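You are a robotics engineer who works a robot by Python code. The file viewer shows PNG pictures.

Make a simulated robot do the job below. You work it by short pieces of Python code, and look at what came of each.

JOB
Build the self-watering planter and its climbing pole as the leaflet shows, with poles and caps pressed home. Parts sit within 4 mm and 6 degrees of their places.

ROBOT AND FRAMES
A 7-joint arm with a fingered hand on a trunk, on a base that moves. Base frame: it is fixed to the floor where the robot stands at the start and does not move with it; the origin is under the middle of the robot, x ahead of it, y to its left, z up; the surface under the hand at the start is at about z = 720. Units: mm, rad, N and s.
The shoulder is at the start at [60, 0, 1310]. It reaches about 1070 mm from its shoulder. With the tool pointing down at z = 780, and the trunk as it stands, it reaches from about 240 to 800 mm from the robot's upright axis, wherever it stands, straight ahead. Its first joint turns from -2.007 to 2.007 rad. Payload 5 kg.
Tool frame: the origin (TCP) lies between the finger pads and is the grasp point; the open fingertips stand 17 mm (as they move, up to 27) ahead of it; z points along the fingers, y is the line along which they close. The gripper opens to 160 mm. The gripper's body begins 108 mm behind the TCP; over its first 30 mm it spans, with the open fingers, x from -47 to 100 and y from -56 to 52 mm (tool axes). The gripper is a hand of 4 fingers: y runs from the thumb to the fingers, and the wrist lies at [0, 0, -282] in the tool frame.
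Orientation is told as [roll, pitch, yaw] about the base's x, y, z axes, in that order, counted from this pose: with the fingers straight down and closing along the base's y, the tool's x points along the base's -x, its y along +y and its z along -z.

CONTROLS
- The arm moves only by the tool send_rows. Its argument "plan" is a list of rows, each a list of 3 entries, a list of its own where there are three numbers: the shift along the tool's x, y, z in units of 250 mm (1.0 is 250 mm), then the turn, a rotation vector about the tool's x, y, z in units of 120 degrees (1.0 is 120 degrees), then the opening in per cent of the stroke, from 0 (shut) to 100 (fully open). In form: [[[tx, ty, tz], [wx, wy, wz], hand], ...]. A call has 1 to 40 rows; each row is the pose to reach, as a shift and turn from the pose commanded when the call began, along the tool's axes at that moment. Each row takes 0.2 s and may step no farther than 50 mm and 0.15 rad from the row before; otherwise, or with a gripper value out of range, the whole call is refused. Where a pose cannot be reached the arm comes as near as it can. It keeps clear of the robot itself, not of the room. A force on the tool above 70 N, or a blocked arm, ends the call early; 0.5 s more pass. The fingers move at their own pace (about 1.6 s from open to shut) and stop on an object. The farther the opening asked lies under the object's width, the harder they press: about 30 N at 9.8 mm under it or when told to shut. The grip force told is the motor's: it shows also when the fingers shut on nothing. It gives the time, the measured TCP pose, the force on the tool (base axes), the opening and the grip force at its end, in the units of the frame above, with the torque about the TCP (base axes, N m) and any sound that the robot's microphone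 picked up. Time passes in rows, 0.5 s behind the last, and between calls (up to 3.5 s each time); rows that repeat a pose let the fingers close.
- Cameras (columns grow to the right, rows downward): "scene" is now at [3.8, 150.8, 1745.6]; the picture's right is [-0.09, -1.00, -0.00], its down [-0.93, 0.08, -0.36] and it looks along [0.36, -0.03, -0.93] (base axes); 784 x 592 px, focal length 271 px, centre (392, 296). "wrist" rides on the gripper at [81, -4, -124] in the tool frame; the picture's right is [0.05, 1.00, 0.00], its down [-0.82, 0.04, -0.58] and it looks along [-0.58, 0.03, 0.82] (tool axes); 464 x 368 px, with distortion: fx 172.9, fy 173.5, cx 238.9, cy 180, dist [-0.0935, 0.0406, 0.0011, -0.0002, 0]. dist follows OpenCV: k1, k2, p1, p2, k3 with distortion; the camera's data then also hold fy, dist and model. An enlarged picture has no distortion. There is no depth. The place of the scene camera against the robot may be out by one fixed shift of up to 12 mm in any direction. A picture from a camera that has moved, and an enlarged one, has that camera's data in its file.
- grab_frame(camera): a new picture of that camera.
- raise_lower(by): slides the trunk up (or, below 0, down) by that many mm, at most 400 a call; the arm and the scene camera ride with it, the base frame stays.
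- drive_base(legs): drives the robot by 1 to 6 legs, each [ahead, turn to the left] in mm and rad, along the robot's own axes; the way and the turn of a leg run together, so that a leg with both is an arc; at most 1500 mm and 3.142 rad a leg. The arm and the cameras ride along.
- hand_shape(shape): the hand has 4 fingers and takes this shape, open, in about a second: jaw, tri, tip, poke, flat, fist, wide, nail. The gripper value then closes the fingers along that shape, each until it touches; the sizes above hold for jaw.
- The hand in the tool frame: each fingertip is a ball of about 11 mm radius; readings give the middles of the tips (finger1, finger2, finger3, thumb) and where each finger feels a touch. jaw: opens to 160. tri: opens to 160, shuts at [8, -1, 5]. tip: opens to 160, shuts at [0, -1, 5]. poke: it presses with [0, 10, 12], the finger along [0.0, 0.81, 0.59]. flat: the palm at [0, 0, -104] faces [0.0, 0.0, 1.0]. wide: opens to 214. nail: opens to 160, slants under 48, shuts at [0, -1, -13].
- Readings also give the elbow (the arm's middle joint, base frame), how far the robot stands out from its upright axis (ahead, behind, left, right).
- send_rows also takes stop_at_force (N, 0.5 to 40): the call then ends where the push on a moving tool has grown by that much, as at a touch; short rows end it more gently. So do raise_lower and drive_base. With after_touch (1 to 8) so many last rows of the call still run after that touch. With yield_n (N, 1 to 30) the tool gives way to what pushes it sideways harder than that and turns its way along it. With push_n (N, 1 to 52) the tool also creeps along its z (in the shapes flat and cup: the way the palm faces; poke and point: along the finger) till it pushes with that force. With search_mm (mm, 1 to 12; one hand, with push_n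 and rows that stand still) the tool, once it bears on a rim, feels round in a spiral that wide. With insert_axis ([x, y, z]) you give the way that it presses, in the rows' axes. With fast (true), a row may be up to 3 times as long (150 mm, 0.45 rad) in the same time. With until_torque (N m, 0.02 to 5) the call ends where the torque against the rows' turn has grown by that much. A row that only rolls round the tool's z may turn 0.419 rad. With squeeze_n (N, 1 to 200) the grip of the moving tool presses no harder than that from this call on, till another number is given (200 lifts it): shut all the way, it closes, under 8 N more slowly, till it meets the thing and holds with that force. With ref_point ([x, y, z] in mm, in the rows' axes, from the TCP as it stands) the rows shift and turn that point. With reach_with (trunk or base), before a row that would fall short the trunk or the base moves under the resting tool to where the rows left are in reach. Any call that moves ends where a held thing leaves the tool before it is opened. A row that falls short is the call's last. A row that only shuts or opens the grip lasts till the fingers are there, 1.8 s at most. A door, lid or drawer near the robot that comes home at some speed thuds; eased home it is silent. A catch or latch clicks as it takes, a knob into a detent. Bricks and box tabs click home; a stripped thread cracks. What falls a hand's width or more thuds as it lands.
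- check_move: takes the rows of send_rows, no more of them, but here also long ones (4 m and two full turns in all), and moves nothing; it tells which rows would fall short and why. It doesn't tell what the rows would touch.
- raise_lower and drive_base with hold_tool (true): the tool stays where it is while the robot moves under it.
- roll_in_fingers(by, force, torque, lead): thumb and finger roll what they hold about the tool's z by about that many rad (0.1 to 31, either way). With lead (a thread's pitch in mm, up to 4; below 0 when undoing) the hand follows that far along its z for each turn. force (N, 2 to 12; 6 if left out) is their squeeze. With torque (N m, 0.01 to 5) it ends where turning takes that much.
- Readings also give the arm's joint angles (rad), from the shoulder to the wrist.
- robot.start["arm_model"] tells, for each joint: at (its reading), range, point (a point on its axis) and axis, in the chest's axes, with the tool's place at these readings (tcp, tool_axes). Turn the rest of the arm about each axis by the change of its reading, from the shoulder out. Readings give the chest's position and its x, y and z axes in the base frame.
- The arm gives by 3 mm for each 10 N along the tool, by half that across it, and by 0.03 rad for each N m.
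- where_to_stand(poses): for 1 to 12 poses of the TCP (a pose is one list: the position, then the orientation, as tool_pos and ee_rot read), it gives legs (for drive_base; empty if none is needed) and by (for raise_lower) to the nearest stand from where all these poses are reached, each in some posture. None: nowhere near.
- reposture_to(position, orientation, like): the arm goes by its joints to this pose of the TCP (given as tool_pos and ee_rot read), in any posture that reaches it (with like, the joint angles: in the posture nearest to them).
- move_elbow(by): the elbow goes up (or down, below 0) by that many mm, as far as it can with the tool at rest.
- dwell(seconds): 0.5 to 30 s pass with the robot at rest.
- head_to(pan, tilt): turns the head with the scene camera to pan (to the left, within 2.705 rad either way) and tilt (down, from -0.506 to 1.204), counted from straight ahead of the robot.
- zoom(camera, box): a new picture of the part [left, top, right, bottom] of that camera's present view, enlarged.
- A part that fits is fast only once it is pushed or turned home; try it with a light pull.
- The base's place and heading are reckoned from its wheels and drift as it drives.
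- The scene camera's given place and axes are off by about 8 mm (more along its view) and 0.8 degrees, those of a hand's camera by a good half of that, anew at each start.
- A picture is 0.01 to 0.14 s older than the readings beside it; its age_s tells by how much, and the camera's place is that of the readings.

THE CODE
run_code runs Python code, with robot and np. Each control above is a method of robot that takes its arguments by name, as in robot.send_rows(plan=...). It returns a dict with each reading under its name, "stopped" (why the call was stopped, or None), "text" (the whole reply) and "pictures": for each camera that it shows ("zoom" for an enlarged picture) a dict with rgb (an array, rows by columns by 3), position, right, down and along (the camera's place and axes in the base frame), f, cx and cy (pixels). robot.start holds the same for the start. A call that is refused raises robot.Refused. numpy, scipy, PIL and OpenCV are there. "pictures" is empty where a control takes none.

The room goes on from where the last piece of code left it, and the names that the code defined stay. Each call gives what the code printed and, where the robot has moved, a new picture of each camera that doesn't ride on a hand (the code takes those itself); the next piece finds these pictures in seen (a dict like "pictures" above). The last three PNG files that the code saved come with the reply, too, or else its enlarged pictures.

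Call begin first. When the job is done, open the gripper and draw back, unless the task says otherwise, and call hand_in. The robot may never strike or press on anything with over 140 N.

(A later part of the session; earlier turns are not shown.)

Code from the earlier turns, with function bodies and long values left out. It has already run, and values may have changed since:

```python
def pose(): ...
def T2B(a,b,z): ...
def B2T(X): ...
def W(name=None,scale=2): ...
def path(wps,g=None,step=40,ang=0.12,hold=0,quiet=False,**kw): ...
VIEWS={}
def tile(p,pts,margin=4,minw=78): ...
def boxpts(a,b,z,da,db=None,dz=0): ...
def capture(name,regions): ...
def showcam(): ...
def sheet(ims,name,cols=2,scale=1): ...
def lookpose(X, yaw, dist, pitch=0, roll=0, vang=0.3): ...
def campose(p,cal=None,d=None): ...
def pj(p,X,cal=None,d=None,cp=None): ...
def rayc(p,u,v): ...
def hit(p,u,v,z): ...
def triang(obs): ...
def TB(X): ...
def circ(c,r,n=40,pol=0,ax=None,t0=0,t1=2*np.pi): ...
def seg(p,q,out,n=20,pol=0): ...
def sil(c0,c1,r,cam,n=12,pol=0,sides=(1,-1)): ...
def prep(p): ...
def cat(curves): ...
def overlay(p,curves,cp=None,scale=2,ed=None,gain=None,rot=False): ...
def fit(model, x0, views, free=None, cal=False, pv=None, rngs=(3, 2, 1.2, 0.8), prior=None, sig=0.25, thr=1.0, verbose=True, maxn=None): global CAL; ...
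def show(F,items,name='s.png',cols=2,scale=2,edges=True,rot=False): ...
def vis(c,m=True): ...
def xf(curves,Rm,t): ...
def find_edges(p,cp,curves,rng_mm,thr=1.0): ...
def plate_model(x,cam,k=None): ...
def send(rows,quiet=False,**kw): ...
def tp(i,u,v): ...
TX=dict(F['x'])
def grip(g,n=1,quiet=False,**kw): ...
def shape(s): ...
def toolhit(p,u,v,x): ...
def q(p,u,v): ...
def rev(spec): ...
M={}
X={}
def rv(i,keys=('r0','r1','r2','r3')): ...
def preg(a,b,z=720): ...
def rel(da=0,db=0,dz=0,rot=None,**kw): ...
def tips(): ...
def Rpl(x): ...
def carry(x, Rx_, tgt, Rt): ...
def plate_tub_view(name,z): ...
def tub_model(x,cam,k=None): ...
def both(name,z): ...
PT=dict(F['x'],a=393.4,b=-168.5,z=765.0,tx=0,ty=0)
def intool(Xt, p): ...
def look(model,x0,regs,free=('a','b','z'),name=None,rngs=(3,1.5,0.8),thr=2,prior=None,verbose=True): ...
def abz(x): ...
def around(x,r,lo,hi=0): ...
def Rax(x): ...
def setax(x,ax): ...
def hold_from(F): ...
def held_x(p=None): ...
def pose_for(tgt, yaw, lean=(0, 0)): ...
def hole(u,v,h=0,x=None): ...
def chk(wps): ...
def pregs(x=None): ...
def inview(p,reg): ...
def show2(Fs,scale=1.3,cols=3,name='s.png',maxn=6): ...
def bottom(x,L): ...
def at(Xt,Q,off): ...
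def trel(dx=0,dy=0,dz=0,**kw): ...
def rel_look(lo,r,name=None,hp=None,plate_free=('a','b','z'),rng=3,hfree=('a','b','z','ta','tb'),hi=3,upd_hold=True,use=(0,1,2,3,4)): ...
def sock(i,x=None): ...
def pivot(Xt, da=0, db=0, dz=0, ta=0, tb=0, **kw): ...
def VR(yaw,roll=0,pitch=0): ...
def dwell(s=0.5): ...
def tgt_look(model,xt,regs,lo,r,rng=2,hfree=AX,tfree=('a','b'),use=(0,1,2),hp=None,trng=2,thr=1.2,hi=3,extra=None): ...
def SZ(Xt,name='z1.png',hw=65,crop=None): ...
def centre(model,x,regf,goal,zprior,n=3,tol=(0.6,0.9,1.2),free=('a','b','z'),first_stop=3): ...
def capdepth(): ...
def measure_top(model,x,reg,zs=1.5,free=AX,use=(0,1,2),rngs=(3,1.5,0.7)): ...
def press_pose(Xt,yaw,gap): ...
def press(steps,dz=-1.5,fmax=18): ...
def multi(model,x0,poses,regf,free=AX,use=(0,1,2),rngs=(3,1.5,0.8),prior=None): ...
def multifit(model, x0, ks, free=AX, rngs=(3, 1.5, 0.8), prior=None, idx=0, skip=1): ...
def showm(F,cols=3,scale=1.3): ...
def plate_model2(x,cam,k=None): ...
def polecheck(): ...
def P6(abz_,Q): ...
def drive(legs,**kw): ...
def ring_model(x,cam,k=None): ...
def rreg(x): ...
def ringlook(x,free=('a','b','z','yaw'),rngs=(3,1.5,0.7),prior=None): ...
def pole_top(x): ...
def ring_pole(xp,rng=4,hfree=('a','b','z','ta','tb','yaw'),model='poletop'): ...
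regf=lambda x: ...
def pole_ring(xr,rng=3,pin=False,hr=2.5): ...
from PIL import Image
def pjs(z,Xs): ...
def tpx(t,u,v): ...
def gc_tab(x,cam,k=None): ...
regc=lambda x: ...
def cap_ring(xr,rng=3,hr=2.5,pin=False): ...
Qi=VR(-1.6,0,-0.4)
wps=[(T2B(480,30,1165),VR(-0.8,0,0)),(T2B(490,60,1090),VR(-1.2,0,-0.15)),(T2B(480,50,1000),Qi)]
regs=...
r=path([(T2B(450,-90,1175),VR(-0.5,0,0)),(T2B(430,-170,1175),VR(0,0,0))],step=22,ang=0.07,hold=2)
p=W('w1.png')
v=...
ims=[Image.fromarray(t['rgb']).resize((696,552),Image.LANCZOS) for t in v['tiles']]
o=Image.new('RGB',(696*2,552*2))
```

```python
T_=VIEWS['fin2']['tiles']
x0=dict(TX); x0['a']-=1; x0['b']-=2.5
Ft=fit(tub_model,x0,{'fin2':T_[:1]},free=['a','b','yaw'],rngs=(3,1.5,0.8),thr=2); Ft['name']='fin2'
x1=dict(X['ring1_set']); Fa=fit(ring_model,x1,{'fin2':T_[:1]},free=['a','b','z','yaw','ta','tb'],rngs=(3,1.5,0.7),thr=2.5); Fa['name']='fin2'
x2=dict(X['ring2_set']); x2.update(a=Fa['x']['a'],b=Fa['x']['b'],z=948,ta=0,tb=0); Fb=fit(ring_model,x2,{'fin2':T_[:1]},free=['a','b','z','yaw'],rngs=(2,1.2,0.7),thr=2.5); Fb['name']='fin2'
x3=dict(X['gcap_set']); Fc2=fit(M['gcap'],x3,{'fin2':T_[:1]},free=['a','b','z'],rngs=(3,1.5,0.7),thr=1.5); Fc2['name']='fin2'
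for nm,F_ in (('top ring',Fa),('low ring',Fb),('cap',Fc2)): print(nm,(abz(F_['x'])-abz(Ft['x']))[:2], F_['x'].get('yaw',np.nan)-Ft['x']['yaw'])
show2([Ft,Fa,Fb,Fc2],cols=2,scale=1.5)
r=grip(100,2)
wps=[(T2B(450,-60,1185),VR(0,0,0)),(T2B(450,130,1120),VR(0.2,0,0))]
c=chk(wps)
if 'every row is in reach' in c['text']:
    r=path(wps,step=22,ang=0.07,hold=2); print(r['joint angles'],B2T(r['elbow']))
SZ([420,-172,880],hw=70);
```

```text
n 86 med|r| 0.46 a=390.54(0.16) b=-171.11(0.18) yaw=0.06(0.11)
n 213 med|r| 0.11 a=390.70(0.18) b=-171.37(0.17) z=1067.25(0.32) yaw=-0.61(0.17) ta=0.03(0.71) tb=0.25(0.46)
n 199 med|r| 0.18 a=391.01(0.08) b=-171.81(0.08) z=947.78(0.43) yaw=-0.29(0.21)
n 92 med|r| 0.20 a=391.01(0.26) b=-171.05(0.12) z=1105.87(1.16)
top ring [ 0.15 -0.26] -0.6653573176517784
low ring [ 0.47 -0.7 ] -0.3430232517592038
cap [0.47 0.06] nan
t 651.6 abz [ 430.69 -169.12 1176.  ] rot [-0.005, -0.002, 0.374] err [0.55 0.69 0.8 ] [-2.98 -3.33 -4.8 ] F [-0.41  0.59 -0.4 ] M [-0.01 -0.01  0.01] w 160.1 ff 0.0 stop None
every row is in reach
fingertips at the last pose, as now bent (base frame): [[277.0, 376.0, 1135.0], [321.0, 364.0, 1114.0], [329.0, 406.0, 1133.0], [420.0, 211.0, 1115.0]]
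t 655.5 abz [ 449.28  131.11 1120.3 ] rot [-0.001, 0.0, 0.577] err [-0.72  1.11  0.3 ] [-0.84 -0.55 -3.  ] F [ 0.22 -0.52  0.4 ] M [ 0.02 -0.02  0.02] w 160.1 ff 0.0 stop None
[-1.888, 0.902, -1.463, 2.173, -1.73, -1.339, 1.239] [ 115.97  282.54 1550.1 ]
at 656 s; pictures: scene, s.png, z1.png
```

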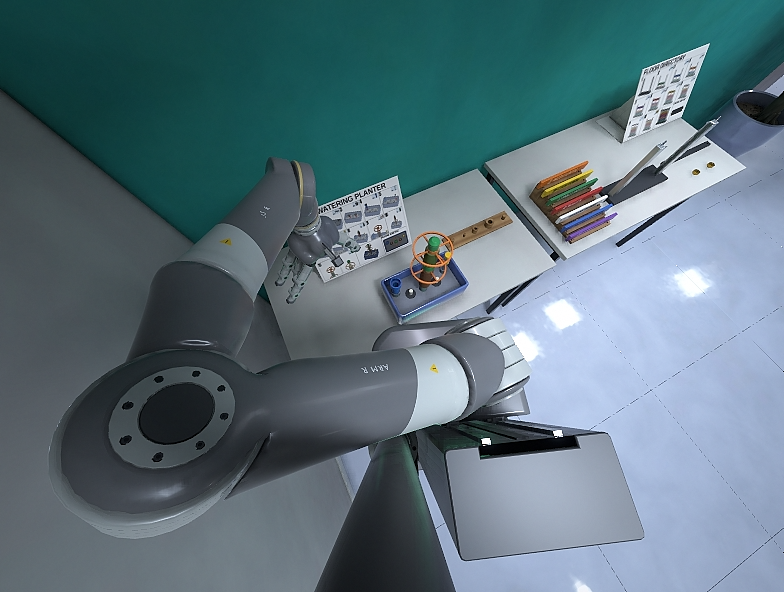

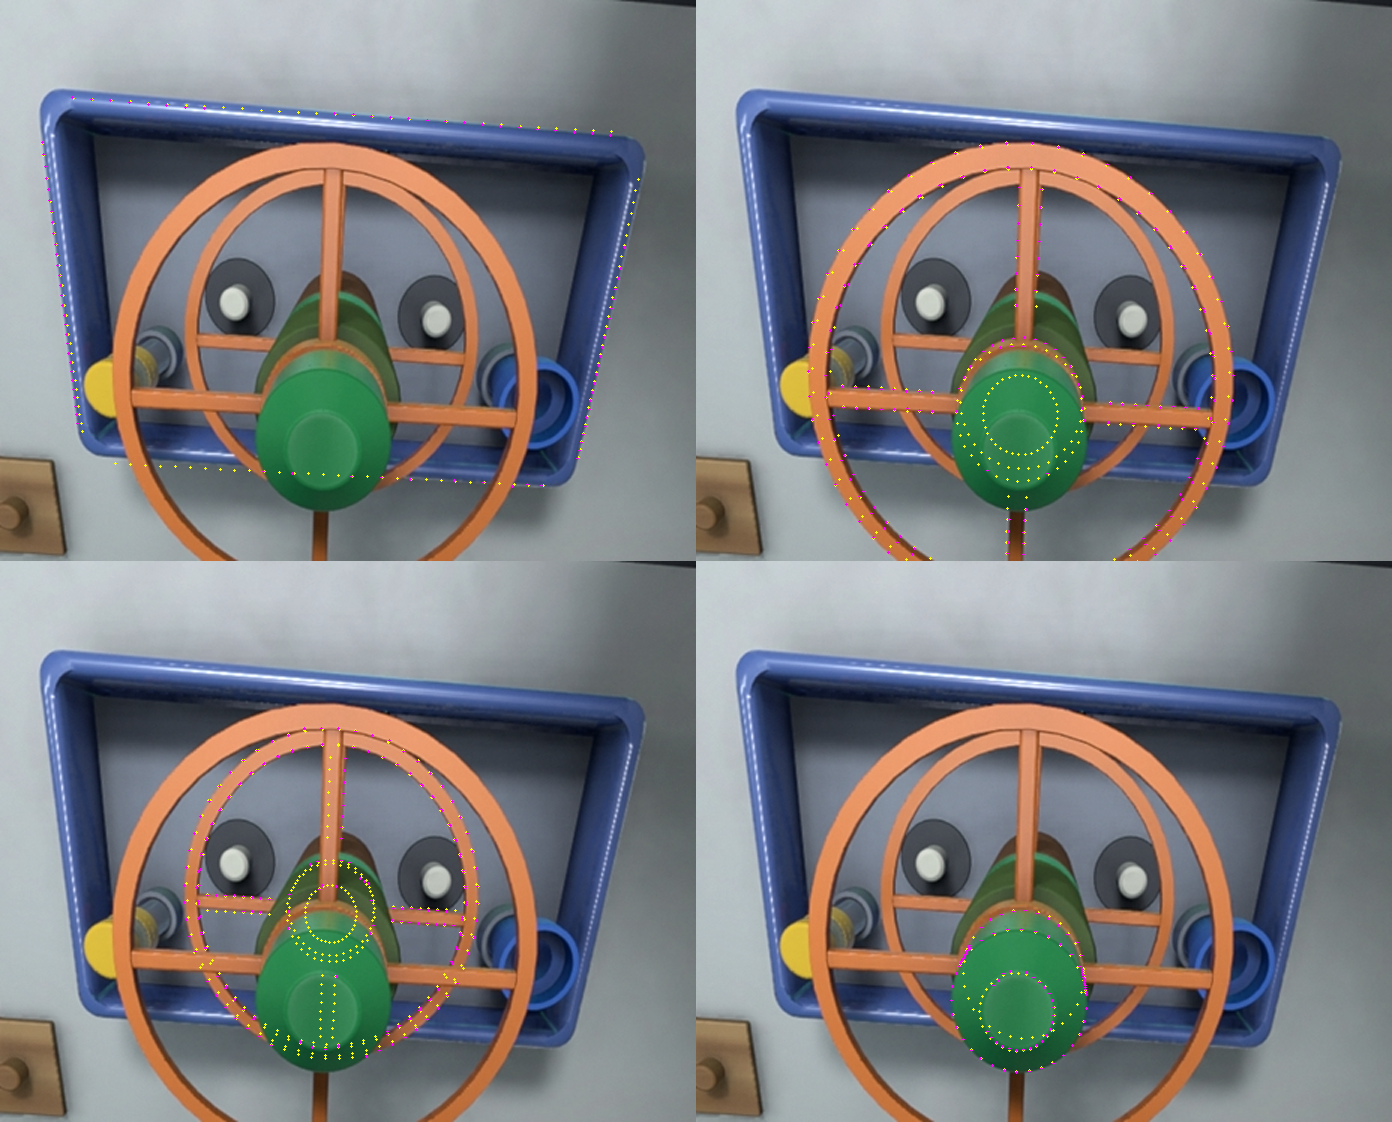

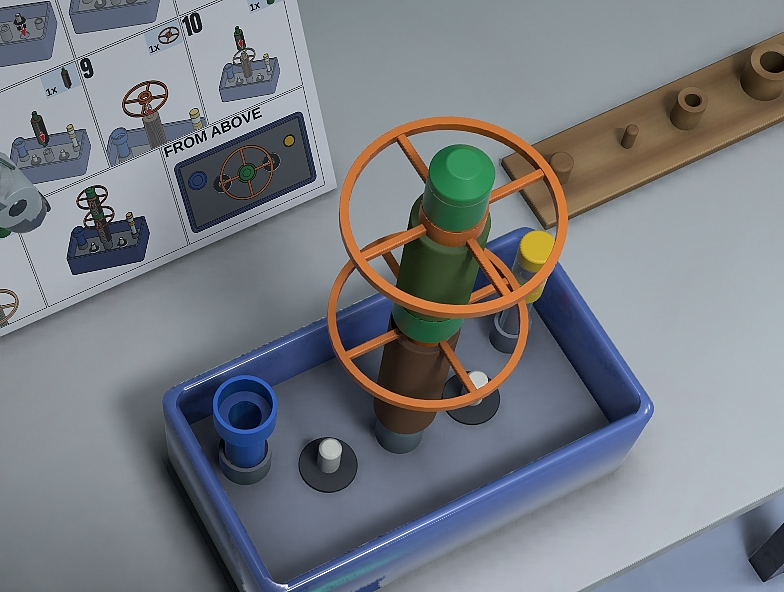

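```python
res=[]
for da,yaw in [(-3.5,-0.6),(-4.5,-0.6)]:
    x0=dict(TX); x0['a']+=da; x0['b']-=2; x0['yaw']=yaw
    Ft=fit(tub_model,x0,{'fin2':T_[:1]},free=['a','b','yaw','z'],rngs=(1.5,1,0.6),thr=4,prior=dict(z=(TX['z'],1.5))); Ft['name']='fin2'; res.append(Ft)
x0=dict(PT); x0['a']-=2.5; x0['b']-=2
Fp=fit(plate_model2,x0,{'fin2':T_[:3]},free=['a','b','yaw'],rngs=(2,1.2,0.7),thr=2.5); Fp['name']='fin2'
for nm,F_ in (('plate',Fp),('top ring',Fa),('low ring',Fb),('cap',Fc2)): print(nm,(abz(F_['x'])-abz(Ft['x']))[:2], F_['x'].get('yaw',np.nan)-Ft['x']['yaw'])
show2([Ft,Fp],cols=2,scale=1.8,maxn=4)
```

```text
n 95 med|r| 0.23 a=388.91(0.27) b=-171.19(0.11) yaw=-0.46(0.12) z=814.80(0.34)
n 80 med|r| 0.14 a=387.67(0.22) b=-171.28(0.10) yaw=-0.71(0.10) z=815.15(0.32)
n 202 med|r| 0.19 a=391.11(0.08) b=-171.03(0.09) yaw=-0.93(0.05)
plate [3.44 0.25] -0.21667694651637026
top ring [ 3.03 -0.09] 0.10648630847349849
low ring [ 3.34 -0.54] 0.4288203743660731
cap [3.35 0.23] nan
at 656 s; pictures: s.png
```

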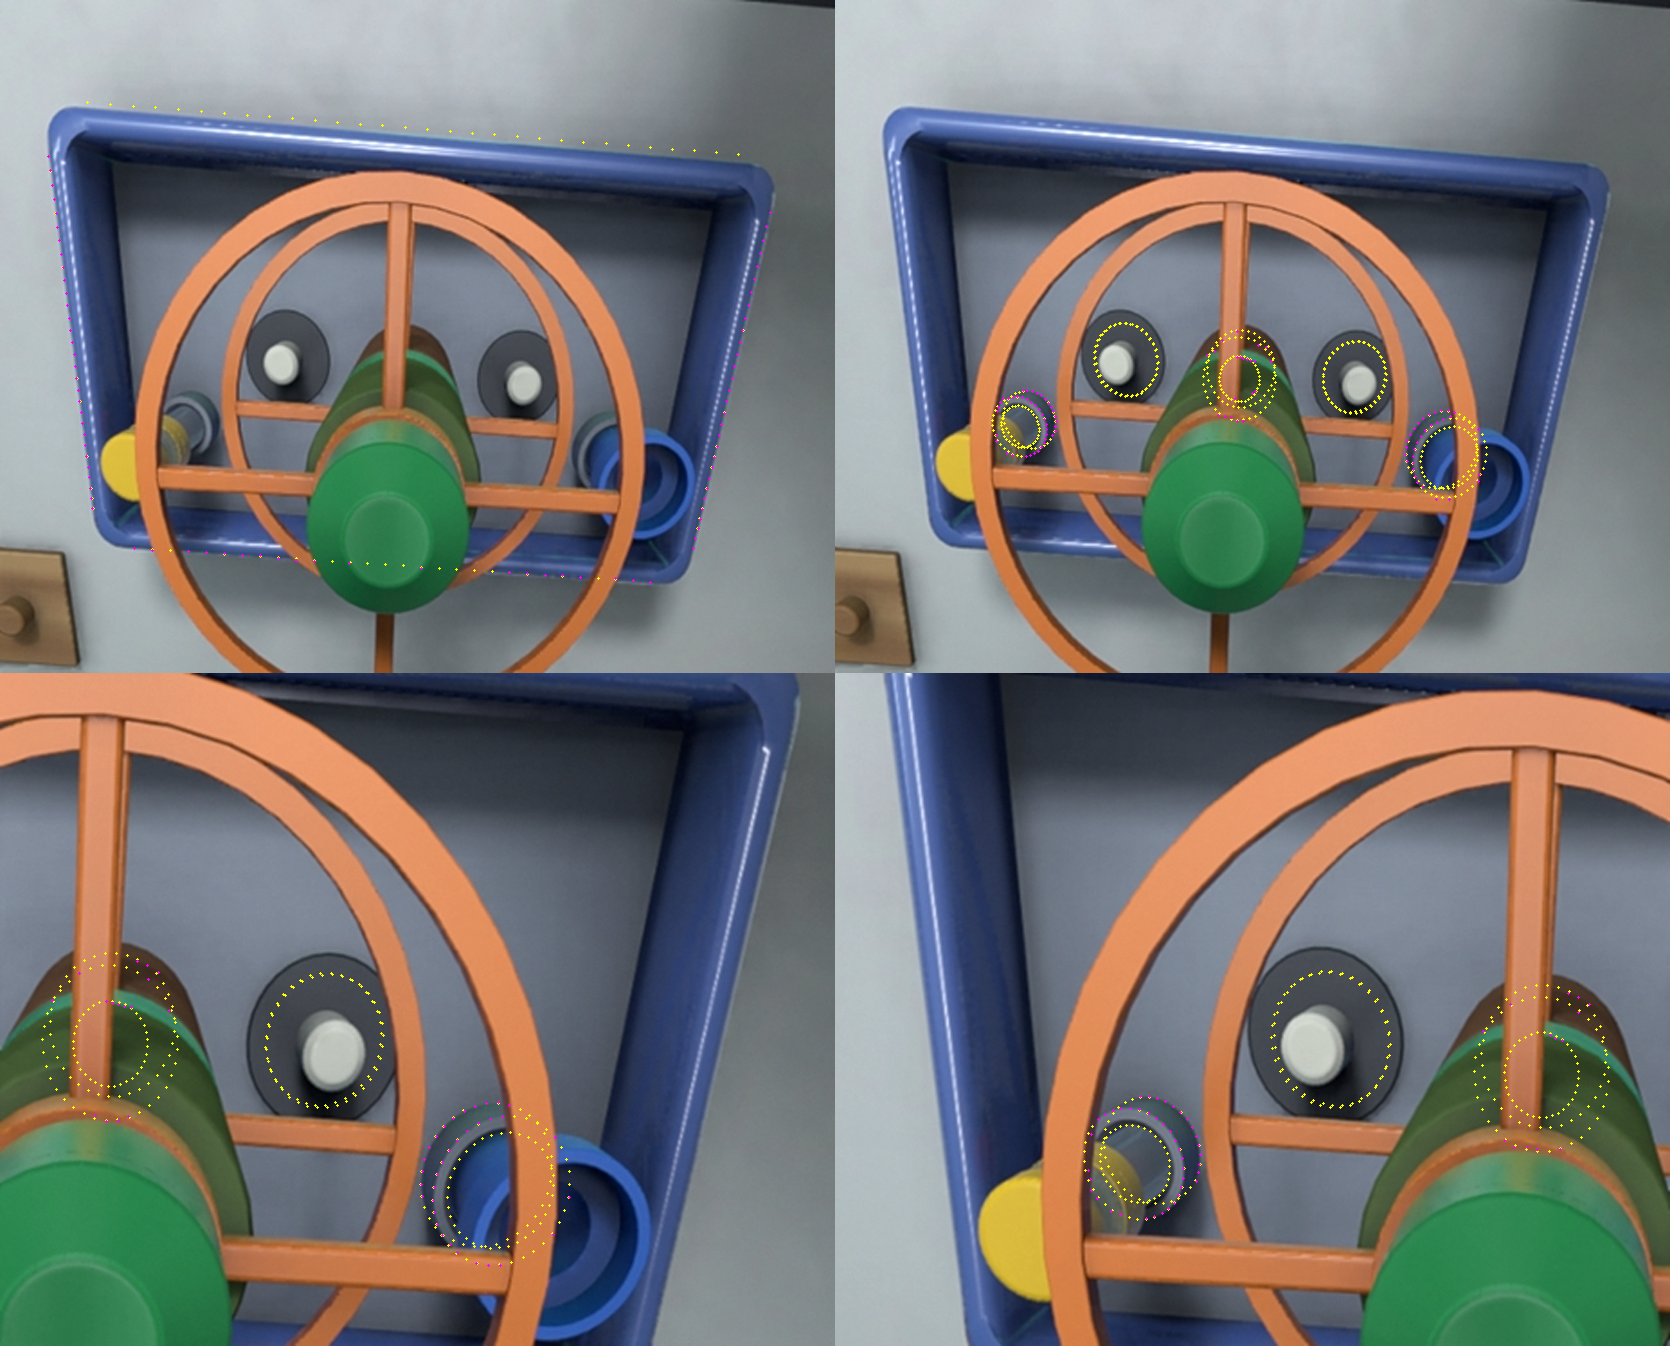

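```python
from scipy.ndimage import map_coordinates, gaussian_filter
def tub_sil(p,x0,cp=None,half=7,proj_=None):
    cp=campose(p) if cp is None else cp
    im=p['rgb'].astype(float); bl=gaussian_filter((im[...,2]-im[...,0])/(im.sum(2)/3+10),0.5); org=im[...,0]-im[...,2]; grn=im[...,1]-im[...,2]
    cs=tub_model(x0,B2T(cp[0])); out=[]
    for si,c in enumerate(cs):
        for Xp,n in zip(c[0],c[2]):
            s=np.linspace(half,-half,113); uv=pj(p,TB(Xp+s[:,None]*n),cp=cp)
            if uv.min()<1 or uv[:,0].max()>im.shape[1]-2 or uv[:,1].max()>im.shape[0]-2: continue
            f=lambda A: map_coordinates(A,[uv[:,1],uv[:,0]],order=1)
            if f(org).max()>15 or f(grn).max()>15: continue
            v=f(bl); lo=np.median(v[:15]); hi=np.percentile(v[56:],70)
            if hi-lo<0.2: continue
            i=np.argmax(v>lo+0.35*(hi-lo)); out.append((si,s[i],Xp[0],Xp[1]))
    return np.array(out)
x0=dict(TX); x0.update(a=390.0,b=-171.0,yaw=-0.85)
o=tub_sil(T_[0],x0)
for si,nm in enumerate(['near(-a)','far(+a)','right(-b)','left(+b)']):
    q=o[o[:,0]==si]; print(nm,len(q),'outward offset %.2f sd %.2f'%(np.median(q[:,1]),q[:,1].std()))
cp=campose(T_[0]); sheet([overlay(T_[0],tub_model(x0,B2T(cp[0])),cp,3)],'s.png',1)
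```

```text
near(-a) 30 outward offset 0.50 sd 0.08
far(+a) 14 outward offset -1.12 sd 0.27
right(-b) 26 outward offset 1.00 sd 0.08
left(+b) 30 outward offset 0.62 sd 0.06
at 656 s; pictures: s.png
```

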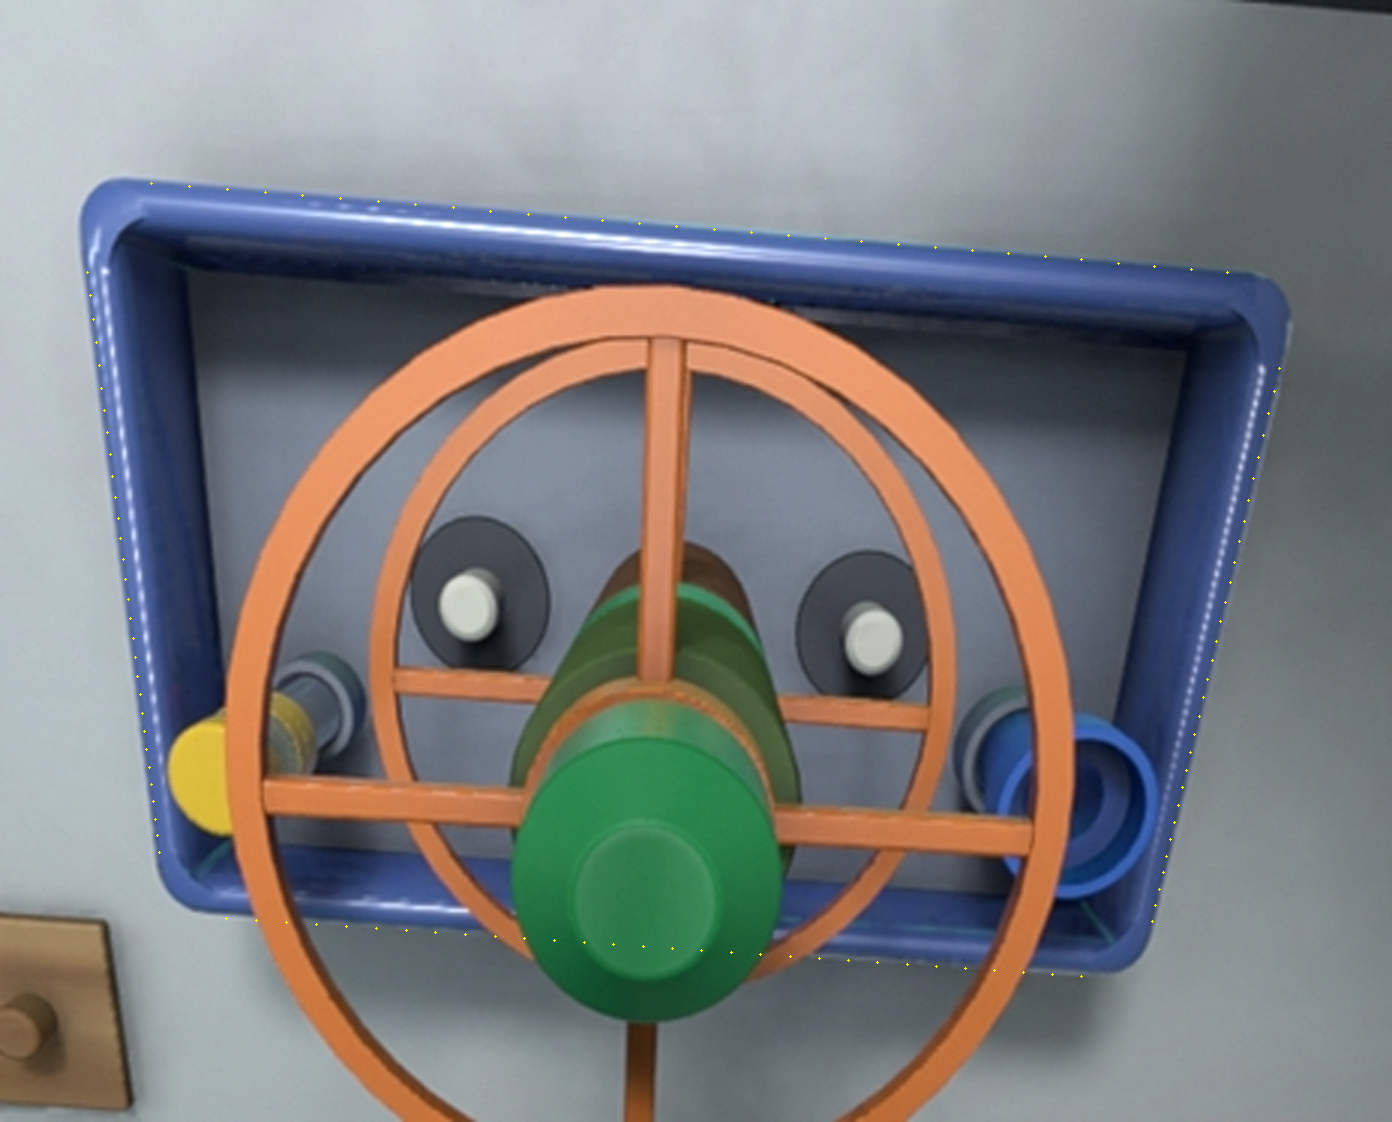

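Request:
hand_in()

```text
Handed in.
```

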